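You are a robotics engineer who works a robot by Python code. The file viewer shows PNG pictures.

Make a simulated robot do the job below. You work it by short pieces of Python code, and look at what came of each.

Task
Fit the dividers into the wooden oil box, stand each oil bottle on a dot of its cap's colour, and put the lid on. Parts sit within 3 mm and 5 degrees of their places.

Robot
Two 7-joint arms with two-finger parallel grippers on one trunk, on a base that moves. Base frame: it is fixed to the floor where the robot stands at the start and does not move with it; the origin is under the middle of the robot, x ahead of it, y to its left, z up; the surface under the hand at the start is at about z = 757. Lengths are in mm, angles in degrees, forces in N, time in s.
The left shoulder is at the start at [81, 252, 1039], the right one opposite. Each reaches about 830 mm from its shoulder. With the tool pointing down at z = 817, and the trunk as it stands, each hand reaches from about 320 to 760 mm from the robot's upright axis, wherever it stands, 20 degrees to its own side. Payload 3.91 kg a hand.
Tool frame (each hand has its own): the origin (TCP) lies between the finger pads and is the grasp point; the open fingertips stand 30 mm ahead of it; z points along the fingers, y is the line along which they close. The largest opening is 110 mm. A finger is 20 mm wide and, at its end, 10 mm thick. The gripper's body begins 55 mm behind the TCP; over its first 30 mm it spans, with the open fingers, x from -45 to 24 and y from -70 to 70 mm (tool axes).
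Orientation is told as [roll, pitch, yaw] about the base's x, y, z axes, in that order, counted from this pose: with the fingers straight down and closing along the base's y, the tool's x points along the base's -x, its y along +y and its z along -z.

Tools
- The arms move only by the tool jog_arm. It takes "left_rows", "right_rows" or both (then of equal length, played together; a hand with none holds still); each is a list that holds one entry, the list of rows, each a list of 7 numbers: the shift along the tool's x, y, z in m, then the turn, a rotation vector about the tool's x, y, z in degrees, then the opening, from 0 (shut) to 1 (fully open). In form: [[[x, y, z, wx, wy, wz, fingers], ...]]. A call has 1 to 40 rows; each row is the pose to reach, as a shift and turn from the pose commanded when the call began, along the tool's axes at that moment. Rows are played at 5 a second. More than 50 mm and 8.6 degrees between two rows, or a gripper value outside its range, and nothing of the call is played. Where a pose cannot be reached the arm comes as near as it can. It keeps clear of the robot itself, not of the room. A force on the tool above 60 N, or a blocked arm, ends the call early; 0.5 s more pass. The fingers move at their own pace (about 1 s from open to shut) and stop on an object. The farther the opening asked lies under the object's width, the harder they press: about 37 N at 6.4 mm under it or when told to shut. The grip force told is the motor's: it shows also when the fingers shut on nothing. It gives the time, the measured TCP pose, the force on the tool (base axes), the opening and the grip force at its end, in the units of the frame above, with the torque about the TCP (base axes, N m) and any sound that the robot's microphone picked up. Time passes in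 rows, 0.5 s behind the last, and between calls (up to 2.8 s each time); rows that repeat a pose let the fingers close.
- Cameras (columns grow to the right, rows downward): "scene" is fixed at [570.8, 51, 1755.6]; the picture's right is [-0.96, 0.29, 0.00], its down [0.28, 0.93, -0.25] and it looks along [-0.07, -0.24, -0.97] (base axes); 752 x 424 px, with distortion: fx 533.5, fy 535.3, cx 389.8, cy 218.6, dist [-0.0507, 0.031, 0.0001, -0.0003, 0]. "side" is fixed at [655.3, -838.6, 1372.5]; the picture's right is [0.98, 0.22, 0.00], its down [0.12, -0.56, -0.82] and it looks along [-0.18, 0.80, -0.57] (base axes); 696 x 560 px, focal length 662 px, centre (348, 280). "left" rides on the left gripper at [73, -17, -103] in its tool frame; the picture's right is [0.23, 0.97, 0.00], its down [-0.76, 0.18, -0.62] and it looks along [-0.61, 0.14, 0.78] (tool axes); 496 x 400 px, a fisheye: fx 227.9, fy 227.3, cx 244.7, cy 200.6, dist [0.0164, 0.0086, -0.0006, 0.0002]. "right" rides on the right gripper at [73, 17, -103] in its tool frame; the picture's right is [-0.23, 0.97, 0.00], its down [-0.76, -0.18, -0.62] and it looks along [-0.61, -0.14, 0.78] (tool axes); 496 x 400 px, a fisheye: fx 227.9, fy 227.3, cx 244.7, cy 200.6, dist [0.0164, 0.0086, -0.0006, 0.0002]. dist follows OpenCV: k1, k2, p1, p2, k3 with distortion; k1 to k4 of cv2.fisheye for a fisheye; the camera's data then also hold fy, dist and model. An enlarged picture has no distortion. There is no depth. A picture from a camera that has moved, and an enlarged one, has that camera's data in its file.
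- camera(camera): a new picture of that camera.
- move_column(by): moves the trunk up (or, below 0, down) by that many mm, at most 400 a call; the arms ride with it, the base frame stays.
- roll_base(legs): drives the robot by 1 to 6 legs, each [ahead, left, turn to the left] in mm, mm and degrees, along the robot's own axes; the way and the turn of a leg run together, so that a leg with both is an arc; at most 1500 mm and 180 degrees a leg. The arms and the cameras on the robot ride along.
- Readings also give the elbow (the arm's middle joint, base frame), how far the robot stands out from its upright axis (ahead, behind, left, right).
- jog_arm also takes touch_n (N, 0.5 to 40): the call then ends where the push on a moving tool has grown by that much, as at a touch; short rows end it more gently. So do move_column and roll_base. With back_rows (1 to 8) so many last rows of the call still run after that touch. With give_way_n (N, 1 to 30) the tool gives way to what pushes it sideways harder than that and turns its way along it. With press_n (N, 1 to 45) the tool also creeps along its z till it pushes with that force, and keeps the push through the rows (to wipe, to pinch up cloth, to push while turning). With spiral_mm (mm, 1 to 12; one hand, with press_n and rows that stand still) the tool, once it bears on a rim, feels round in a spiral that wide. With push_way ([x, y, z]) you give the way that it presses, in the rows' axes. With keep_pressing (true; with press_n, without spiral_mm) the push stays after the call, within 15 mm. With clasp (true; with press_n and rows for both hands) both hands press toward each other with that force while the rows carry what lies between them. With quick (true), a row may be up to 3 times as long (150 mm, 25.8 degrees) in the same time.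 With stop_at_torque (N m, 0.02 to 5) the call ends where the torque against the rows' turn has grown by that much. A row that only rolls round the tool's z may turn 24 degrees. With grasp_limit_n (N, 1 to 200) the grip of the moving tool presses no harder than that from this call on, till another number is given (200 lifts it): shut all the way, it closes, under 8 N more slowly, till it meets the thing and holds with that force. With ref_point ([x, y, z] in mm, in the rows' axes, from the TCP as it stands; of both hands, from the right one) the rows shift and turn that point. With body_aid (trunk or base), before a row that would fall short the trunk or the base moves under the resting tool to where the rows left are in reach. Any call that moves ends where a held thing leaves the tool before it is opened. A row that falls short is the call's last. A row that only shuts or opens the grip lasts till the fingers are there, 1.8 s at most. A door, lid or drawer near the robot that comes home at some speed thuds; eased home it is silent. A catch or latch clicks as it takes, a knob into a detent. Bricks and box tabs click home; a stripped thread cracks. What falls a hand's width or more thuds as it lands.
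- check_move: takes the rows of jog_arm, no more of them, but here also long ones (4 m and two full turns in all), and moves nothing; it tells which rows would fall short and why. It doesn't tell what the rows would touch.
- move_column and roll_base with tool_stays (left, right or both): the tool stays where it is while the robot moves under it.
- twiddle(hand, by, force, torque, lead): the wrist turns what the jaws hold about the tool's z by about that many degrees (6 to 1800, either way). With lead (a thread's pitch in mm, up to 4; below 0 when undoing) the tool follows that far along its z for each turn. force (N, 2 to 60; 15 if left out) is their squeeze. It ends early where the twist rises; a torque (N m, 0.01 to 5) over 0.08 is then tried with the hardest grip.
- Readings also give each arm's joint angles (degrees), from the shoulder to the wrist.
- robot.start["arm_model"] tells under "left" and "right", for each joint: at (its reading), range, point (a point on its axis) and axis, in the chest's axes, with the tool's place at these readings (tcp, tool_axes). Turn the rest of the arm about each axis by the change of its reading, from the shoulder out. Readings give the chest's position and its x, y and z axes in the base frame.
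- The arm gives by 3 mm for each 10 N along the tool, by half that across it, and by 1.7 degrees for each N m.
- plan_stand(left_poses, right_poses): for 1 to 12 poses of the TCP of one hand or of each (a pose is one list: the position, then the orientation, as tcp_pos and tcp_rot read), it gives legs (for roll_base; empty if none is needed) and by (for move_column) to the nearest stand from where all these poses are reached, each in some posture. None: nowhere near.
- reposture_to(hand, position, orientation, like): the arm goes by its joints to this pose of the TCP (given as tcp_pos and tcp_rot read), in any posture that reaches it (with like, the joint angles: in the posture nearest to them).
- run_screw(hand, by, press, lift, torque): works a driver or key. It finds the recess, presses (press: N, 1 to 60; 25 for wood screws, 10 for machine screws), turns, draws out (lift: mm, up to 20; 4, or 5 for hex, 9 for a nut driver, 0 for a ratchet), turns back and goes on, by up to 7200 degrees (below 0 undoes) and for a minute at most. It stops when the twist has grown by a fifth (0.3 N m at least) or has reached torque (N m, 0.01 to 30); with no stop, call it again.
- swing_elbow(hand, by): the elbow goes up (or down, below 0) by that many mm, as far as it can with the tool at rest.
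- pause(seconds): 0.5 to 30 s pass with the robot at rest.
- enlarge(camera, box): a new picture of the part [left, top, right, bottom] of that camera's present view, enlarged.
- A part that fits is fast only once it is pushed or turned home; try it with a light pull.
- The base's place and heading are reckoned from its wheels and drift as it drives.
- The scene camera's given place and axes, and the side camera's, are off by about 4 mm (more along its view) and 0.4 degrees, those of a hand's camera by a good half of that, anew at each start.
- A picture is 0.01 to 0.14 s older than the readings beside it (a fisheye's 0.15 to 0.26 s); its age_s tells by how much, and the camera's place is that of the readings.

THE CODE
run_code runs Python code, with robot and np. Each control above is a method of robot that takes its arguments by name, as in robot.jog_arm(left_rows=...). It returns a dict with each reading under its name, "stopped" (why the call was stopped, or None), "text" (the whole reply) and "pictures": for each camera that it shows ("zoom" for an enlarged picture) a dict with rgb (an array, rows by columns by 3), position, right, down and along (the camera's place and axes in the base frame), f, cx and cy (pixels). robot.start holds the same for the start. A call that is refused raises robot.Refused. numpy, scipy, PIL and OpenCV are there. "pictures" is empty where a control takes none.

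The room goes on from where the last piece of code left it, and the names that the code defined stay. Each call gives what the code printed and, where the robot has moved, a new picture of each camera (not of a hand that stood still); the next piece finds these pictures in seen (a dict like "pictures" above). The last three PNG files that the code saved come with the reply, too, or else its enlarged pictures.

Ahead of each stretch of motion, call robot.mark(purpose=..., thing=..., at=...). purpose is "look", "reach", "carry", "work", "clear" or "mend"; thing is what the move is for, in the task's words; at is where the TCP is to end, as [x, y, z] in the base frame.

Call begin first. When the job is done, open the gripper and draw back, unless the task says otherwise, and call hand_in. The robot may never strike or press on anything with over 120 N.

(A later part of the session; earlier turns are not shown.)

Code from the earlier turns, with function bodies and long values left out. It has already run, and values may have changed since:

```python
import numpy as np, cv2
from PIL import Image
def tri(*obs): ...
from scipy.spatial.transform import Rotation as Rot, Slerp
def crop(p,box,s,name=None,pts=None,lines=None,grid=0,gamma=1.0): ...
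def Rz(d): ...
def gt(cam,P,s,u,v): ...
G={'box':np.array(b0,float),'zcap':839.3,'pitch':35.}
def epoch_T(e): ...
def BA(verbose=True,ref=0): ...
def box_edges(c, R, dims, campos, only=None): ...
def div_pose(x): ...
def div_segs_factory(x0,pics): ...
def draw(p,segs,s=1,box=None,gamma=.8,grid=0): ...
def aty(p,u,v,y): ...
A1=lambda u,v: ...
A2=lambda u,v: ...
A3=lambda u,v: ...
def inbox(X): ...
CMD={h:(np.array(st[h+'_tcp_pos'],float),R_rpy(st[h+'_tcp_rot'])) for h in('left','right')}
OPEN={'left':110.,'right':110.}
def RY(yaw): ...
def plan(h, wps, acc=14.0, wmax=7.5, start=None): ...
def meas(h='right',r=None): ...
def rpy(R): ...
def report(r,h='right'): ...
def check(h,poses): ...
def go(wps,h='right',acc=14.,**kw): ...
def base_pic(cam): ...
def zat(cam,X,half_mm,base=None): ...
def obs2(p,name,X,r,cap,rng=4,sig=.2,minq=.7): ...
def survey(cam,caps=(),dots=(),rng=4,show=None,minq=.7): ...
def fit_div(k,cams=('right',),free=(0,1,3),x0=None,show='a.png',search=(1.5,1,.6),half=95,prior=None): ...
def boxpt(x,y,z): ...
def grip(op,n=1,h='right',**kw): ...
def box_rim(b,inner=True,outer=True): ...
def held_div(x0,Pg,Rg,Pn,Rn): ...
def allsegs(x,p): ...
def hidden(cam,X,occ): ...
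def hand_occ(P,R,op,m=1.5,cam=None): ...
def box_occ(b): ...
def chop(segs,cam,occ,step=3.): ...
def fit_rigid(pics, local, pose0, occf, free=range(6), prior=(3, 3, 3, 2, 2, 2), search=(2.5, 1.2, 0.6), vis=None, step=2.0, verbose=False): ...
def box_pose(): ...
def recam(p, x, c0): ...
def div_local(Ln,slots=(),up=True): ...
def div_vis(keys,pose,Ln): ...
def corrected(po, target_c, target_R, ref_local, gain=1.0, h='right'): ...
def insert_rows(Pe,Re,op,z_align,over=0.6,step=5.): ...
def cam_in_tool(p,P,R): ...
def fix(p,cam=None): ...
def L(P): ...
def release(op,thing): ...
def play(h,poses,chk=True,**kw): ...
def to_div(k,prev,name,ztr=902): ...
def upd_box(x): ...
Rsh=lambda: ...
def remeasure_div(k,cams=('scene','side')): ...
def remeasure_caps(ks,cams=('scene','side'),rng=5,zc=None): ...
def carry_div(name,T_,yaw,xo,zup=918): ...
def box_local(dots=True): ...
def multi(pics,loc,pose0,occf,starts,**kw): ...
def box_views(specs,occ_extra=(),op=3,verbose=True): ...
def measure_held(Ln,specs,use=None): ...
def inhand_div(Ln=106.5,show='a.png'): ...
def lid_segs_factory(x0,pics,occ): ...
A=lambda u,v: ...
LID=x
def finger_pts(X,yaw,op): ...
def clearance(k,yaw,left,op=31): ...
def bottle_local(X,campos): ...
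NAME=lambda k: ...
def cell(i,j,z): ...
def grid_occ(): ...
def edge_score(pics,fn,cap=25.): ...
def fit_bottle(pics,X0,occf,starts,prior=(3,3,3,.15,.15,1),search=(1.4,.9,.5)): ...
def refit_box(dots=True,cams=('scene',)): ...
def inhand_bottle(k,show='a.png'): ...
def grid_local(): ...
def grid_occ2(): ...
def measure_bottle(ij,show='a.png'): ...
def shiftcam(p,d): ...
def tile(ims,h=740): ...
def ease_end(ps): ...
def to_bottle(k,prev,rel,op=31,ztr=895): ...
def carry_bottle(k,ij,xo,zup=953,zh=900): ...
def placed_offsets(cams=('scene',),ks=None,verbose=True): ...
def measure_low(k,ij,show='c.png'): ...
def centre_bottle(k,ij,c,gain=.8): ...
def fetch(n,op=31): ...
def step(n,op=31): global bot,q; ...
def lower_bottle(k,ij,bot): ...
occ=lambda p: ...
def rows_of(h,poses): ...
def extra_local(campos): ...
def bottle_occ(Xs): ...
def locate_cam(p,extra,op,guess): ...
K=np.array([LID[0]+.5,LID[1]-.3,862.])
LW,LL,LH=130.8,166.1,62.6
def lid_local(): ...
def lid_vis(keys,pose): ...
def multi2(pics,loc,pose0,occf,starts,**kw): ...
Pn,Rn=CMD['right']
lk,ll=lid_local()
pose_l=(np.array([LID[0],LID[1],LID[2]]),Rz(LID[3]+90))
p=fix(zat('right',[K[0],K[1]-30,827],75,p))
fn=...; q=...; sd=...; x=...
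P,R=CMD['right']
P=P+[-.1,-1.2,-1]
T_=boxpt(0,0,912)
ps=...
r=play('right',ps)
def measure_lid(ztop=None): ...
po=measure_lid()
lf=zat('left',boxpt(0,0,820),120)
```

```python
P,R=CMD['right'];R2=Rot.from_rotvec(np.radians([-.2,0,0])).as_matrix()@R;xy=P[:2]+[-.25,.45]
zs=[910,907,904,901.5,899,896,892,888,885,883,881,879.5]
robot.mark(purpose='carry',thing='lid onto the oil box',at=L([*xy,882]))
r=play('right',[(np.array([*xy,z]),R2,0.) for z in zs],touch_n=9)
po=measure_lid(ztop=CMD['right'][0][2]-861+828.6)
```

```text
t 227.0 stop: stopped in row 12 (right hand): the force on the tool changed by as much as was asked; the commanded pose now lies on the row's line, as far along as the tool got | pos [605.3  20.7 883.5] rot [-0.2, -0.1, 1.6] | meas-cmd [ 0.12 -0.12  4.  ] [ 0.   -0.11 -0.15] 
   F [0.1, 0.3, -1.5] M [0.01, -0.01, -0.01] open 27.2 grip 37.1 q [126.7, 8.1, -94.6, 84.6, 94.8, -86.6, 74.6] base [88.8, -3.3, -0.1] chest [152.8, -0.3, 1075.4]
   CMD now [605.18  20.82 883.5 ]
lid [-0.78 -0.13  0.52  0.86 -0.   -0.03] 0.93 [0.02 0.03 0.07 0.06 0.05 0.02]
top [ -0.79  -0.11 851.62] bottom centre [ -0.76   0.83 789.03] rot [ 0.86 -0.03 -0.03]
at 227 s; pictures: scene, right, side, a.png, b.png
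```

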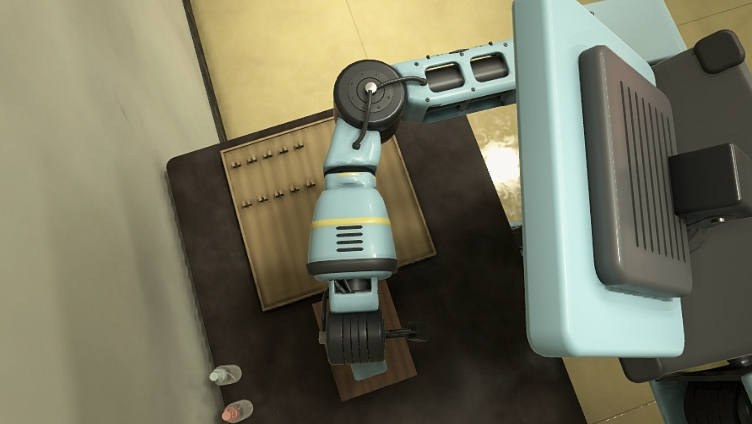

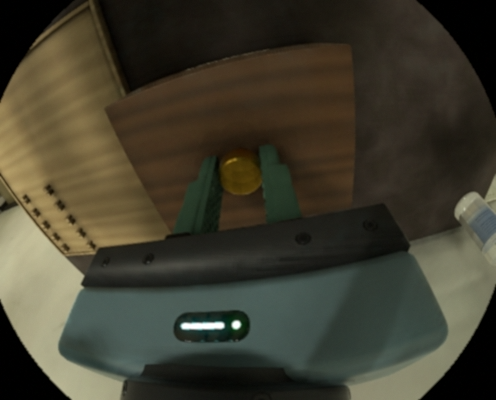

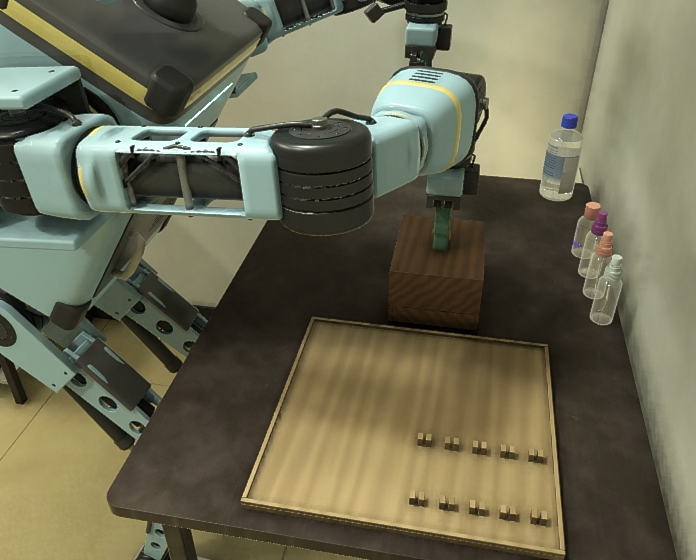

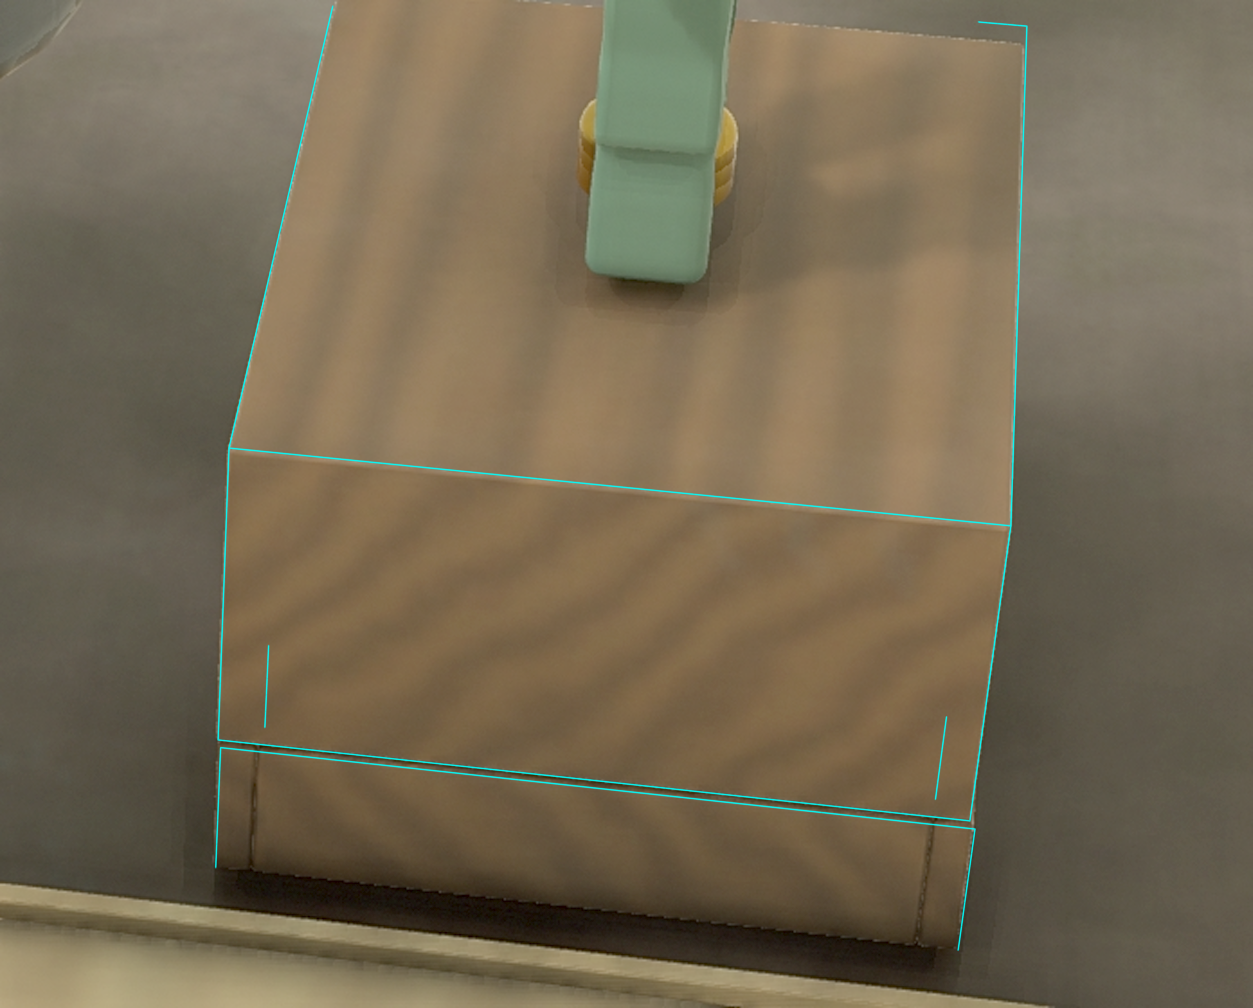

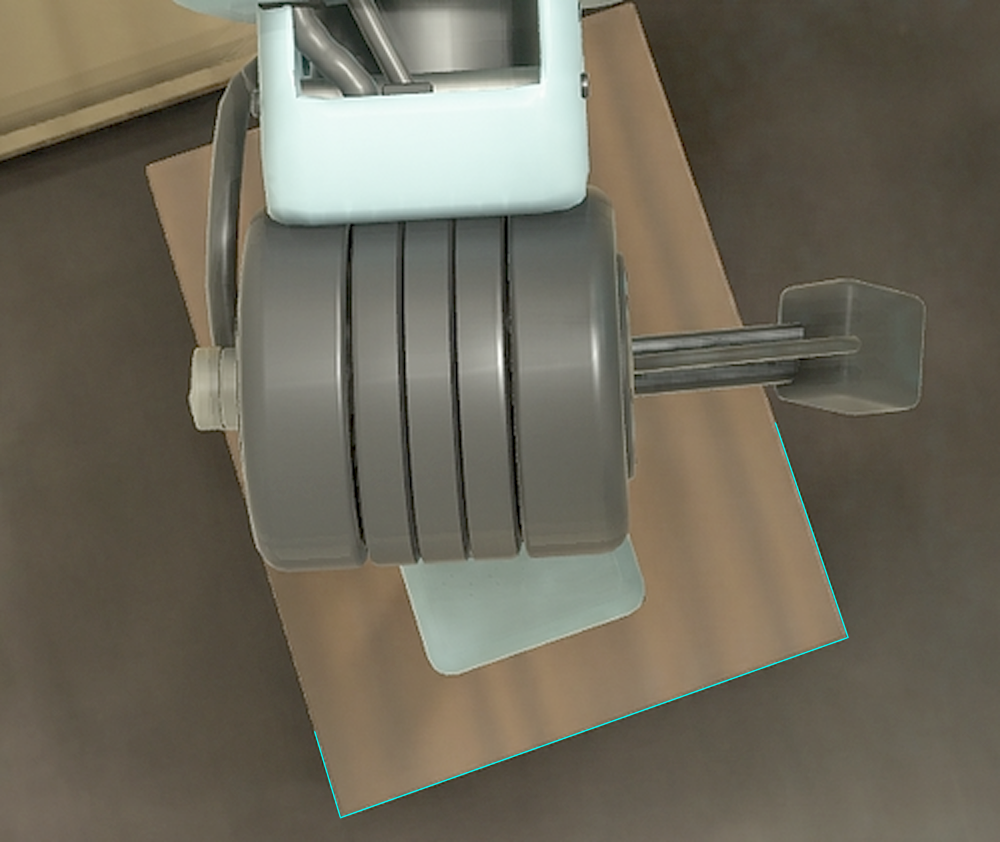

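```python
P,R=CMD['right']
robot.mark(purpose='work',thing='lid, pressed home',at=L(P-[0,0,3.8]))
r=play('right',[(P+[.2,0,-2],R,0.),(P+[.3,0,-3.8],R,0.)])
a=zat('side',boxpt(0,-83,790),85);b=zat('left',boxpt(-20,50,795),90)
Image.fromarray(tile([crop(a,[0,0,700,560],1.4,gamma=.6),crop(b,[0,0,496,496],1.6,gamma=.55)],760)).save('a.png')
```

```text
t 227.7 stop: None | pos [605.3  20.8 883.3] rot [0.0, -0.2, 1.7] | meas-cmd [-0.18 -0.02  3.6 ] [ 0.21 -0.2  -0.05] 
   F [1.5, -0.7, 5.8] M [0.06, 0.0, 0.05] open 27.2 grip 37.3 q [126.6, 8.1, -94.5, 84.6, 94.7, -86.6, 74.6] base [88.8, -3.3, -0.1] chest [152.7, -0.5, 1075.5]
at 228 s; pictures: scene, side, a.png
```

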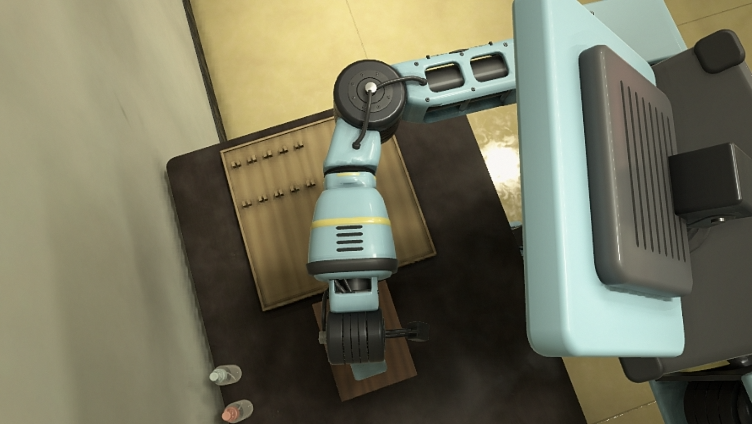

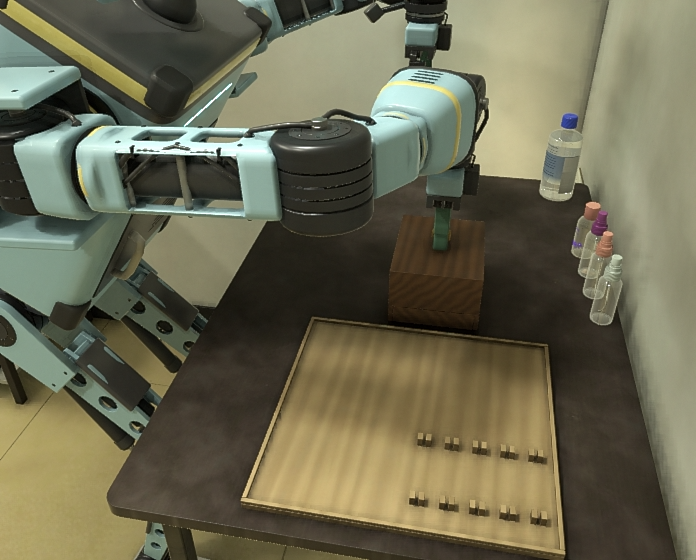

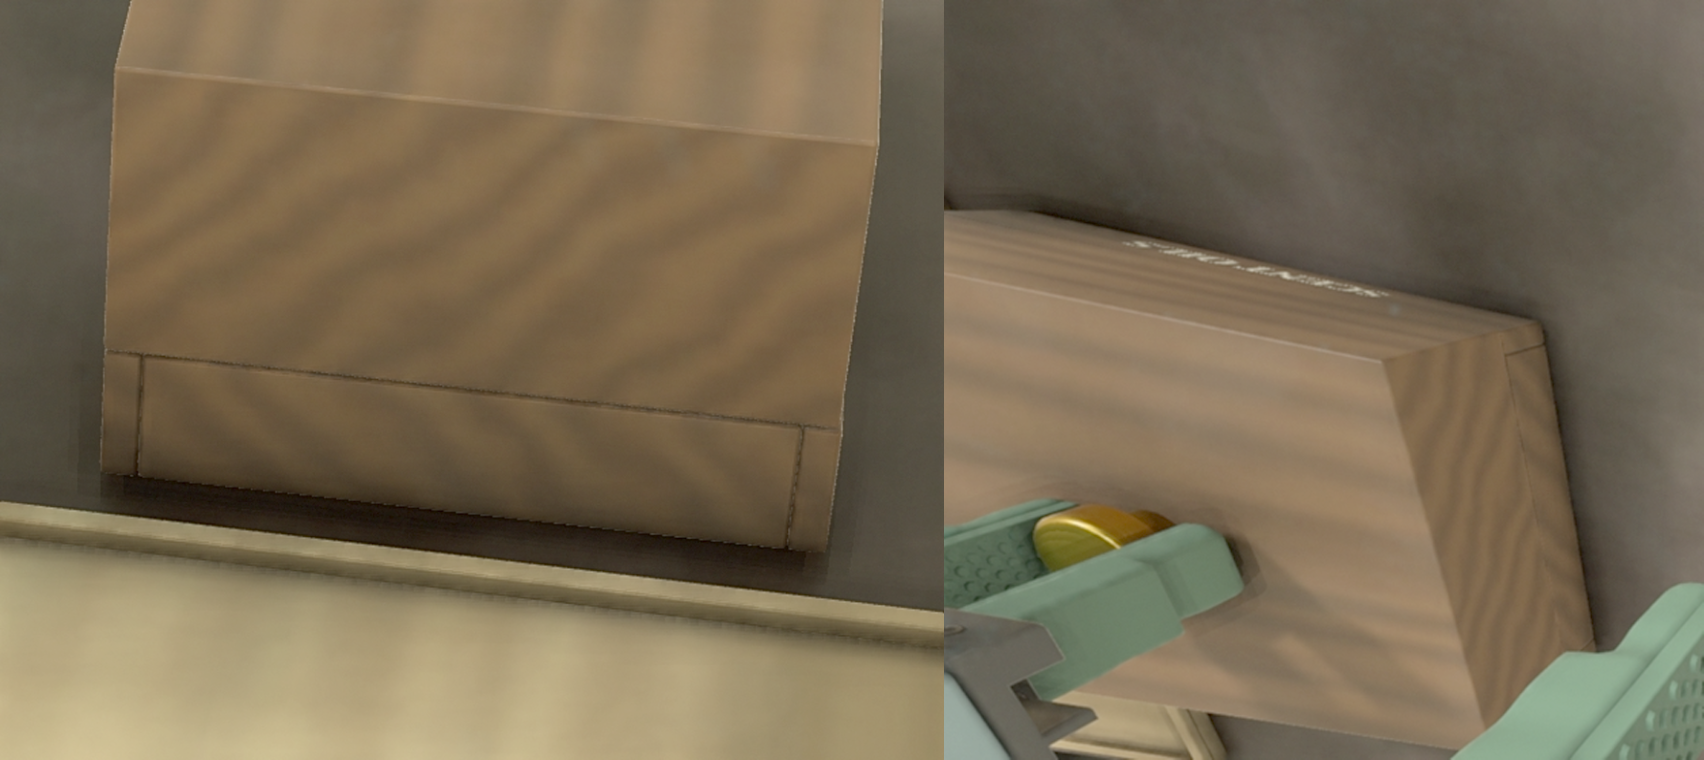

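```python
P,R=CMD['right'];E=np.array([500,-220,1010.])
robot.mark(purpose='clear',thing='lid',at=L(E))
P1=P+[0,0,2.6];OPEN['right']=46
ps=[(P1,R,46.),(P1,R,46.),(P1,R,46.)]+plan('right',[dict(p=[P[0],P[1],960],r=35,v=25),dict(p=E,op=110)],acc=9,start=(P1,R))
r=play('right',ps)
po=measure_lid(ztop=849.8)
a=zat('side',boxpt(0,-40,810),130);b=zat('scene',boxpt(0,0,820),200)
Image.fromarray(tile([crop(a,[0,0,700,560],1.4,gamma=.6),crop(b,[130,0,630,424],1.6,gamma=.6)],700)).save('c.png')
```

```text
t 231.6 stop: None | pos [ 496.8 -218.7 1008.7] rot [-0.3, -0.2, 1.6] | meas-cmd [-3.2  1.3 -1.3] [-0.09 -0.21 -0.15] 
   F [-0.1, 0.0, 0.0] M [-0.02, -0.02, 0.05] open 109.3 grip 0.0 q [137.9, 52.6, -83.0, 123.9, 109.0, -100.8, 72.0] base [88.8, -3.3, -0.1] chest [153.0, -0.8, 1077.3]
lid [-0.77  0.04  1.53  1.58 -0.17  0.01] 0.95 [0.02 0.02 0.06 0.04 0.05 0.02]
top [ -0.77   0.06 851.33] bottom centre [ -0.54   1.78 788.76] rot [ 1.58 -0.22  0.01]
at 232 s; pictures: scene, right, side, a.png, b.png, c.png
```

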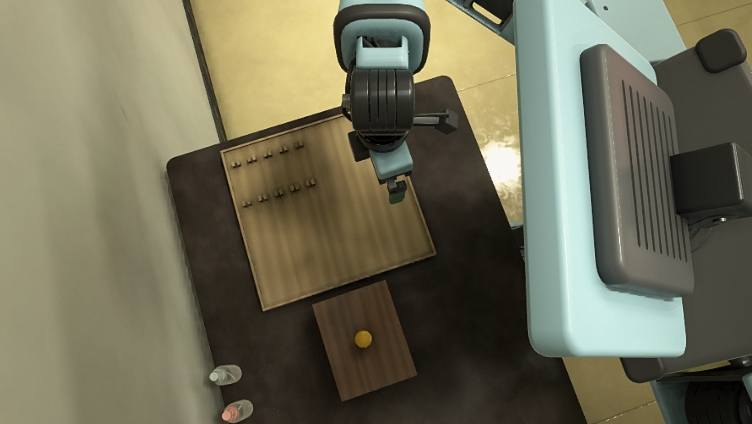

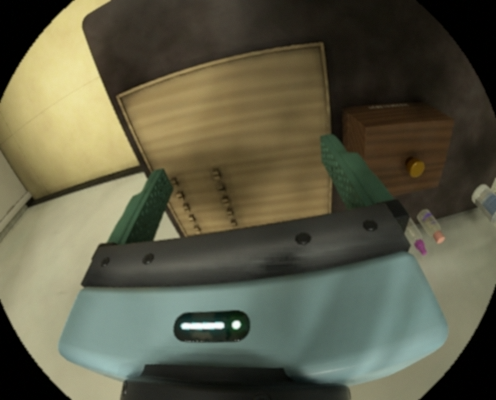

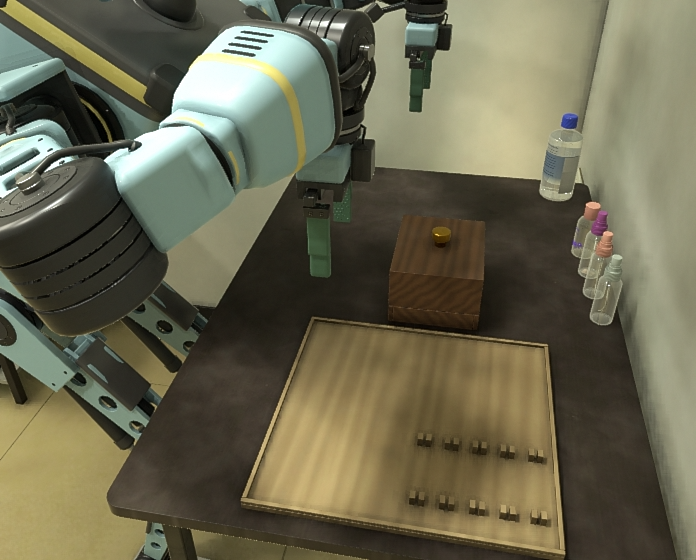

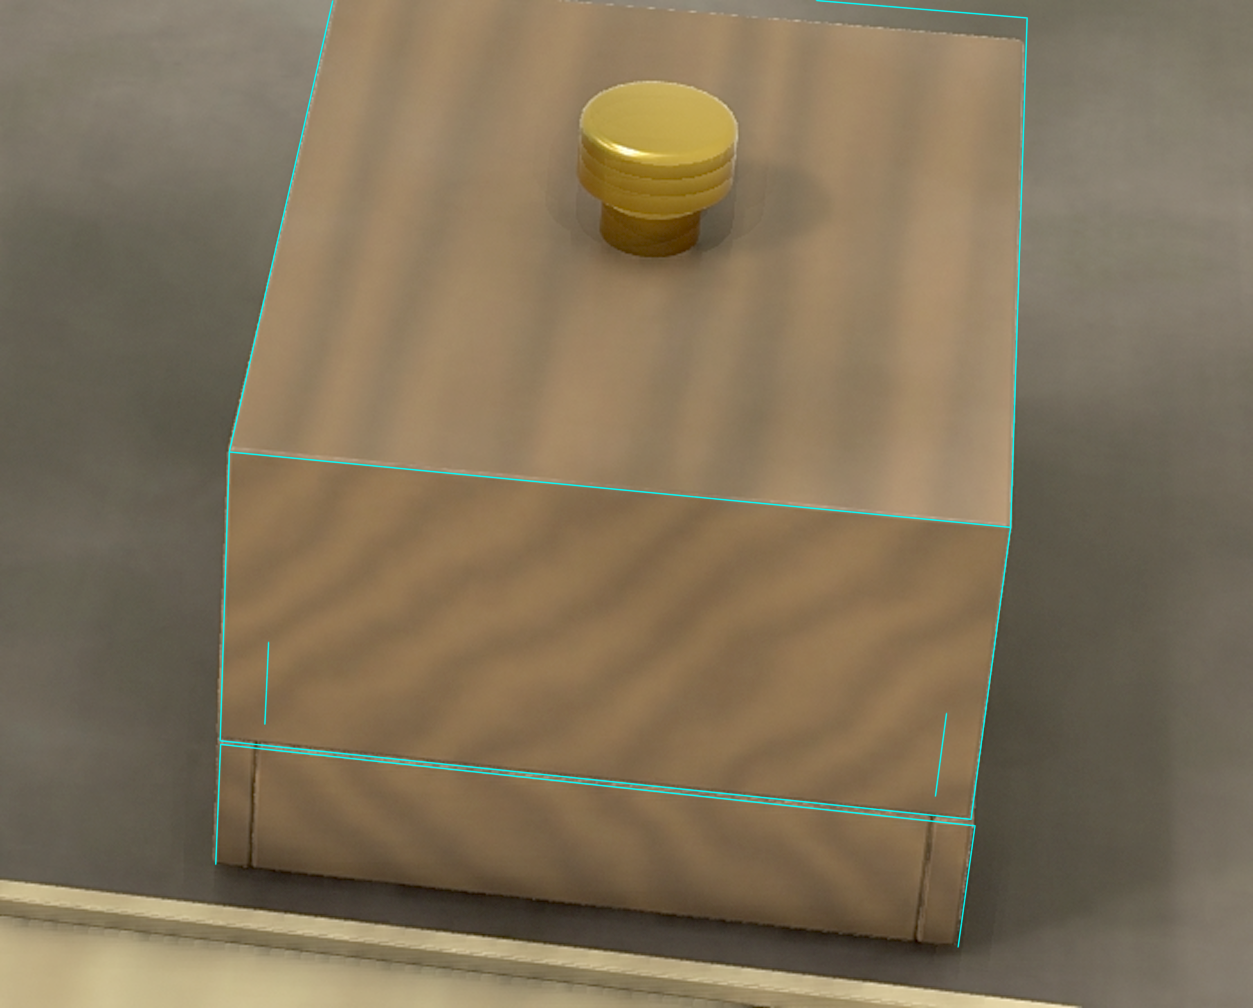

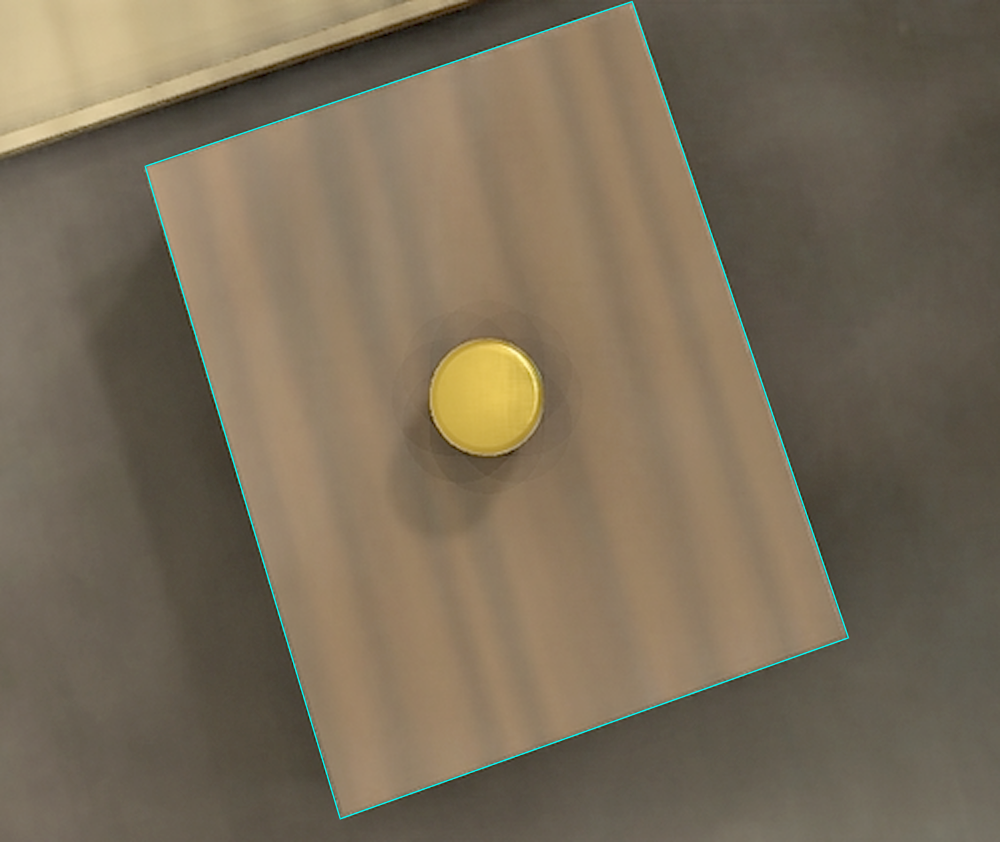

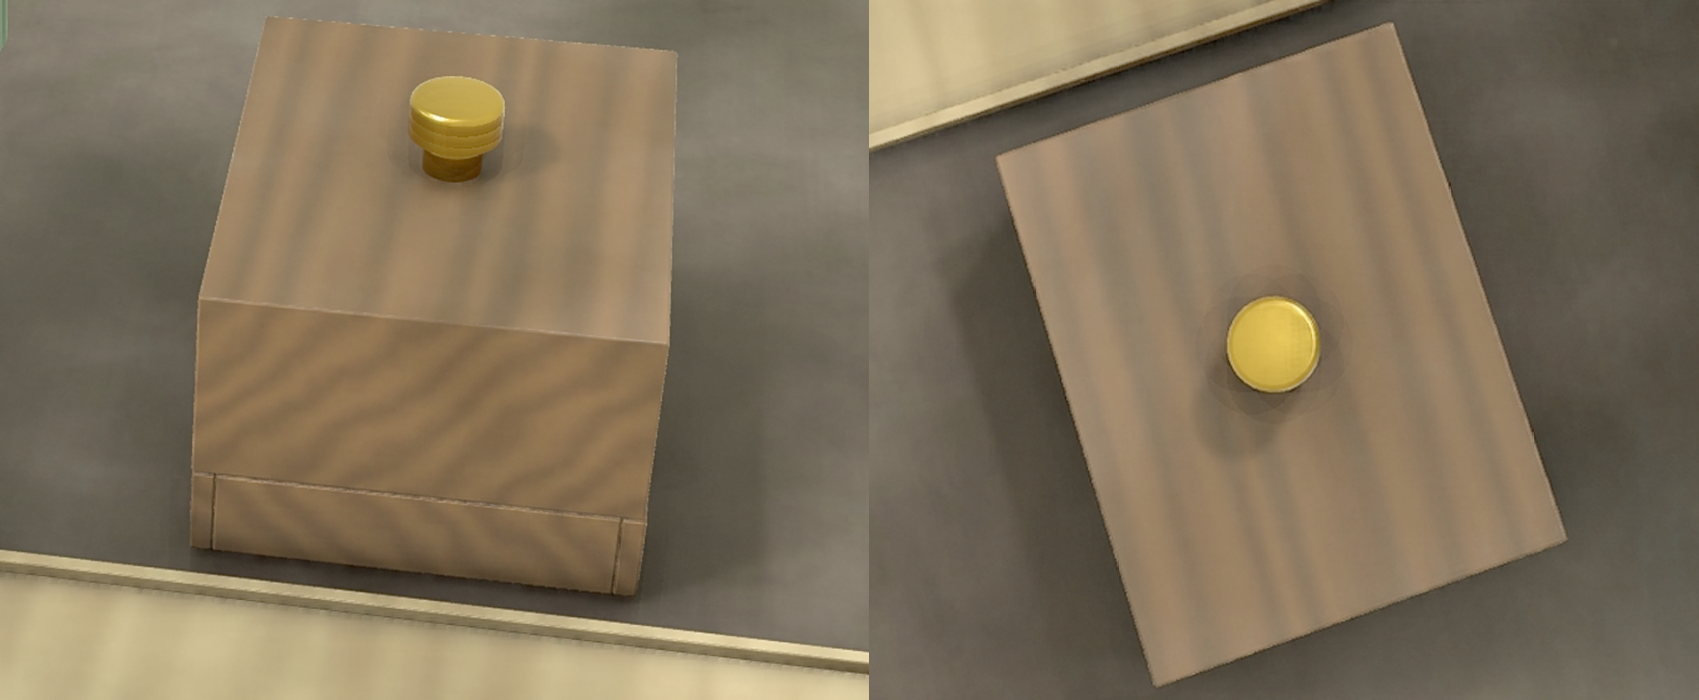

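```python
fa,fb=fix(a),fix(b);s=700/424
A=lambda u,v:((u+.5)/1.25-.5,(v+.5)/1.25-.5);B=lambda u,v:(130+(u-869+.5)/s-.5,(v+.5)/s-.5)
for n,u,v in(('-x+y',(266,16),(1567,540)),('+x+y',(678,51),(1156,686)),('+x-y',(668,343),(997,156)),('-x-y',(200,297),(1393,23))):
    X,e=tri((fa,*A(*u)),(fb,*B(*v)));print(n,inbox(X),e)
c=zat('right',boxpt(-65,0,790),70);Image.fromarray(crop(c,[0,0,496,496],1.6,gamma=.55)).save('a.png')
```

```text
-x+y [-66.55  84.58 848.  ] [0.31, 0.31]
+x+y [ 64.62  84.49 848.27] [0.29, 0.29]
+x-y [ 64.14 -82.15 849.17] [0.23, 0.23]
-x-y [-66.53 -81.82 848.75] [0.62, 0.62]
at 232 s; pictures: a.png
```

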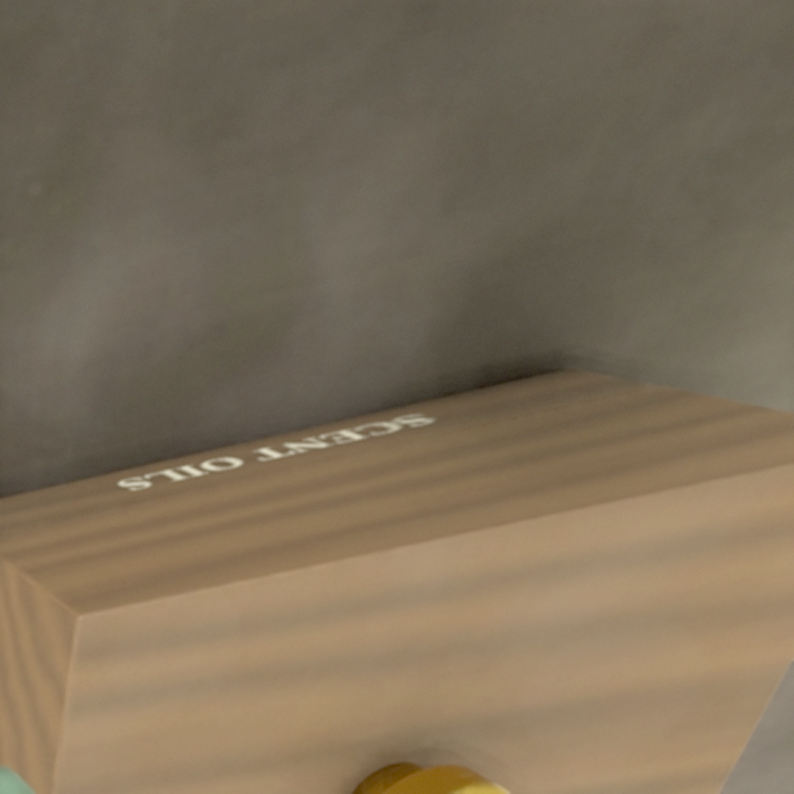

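Request:
hand_in()

```text
Handed in.
```

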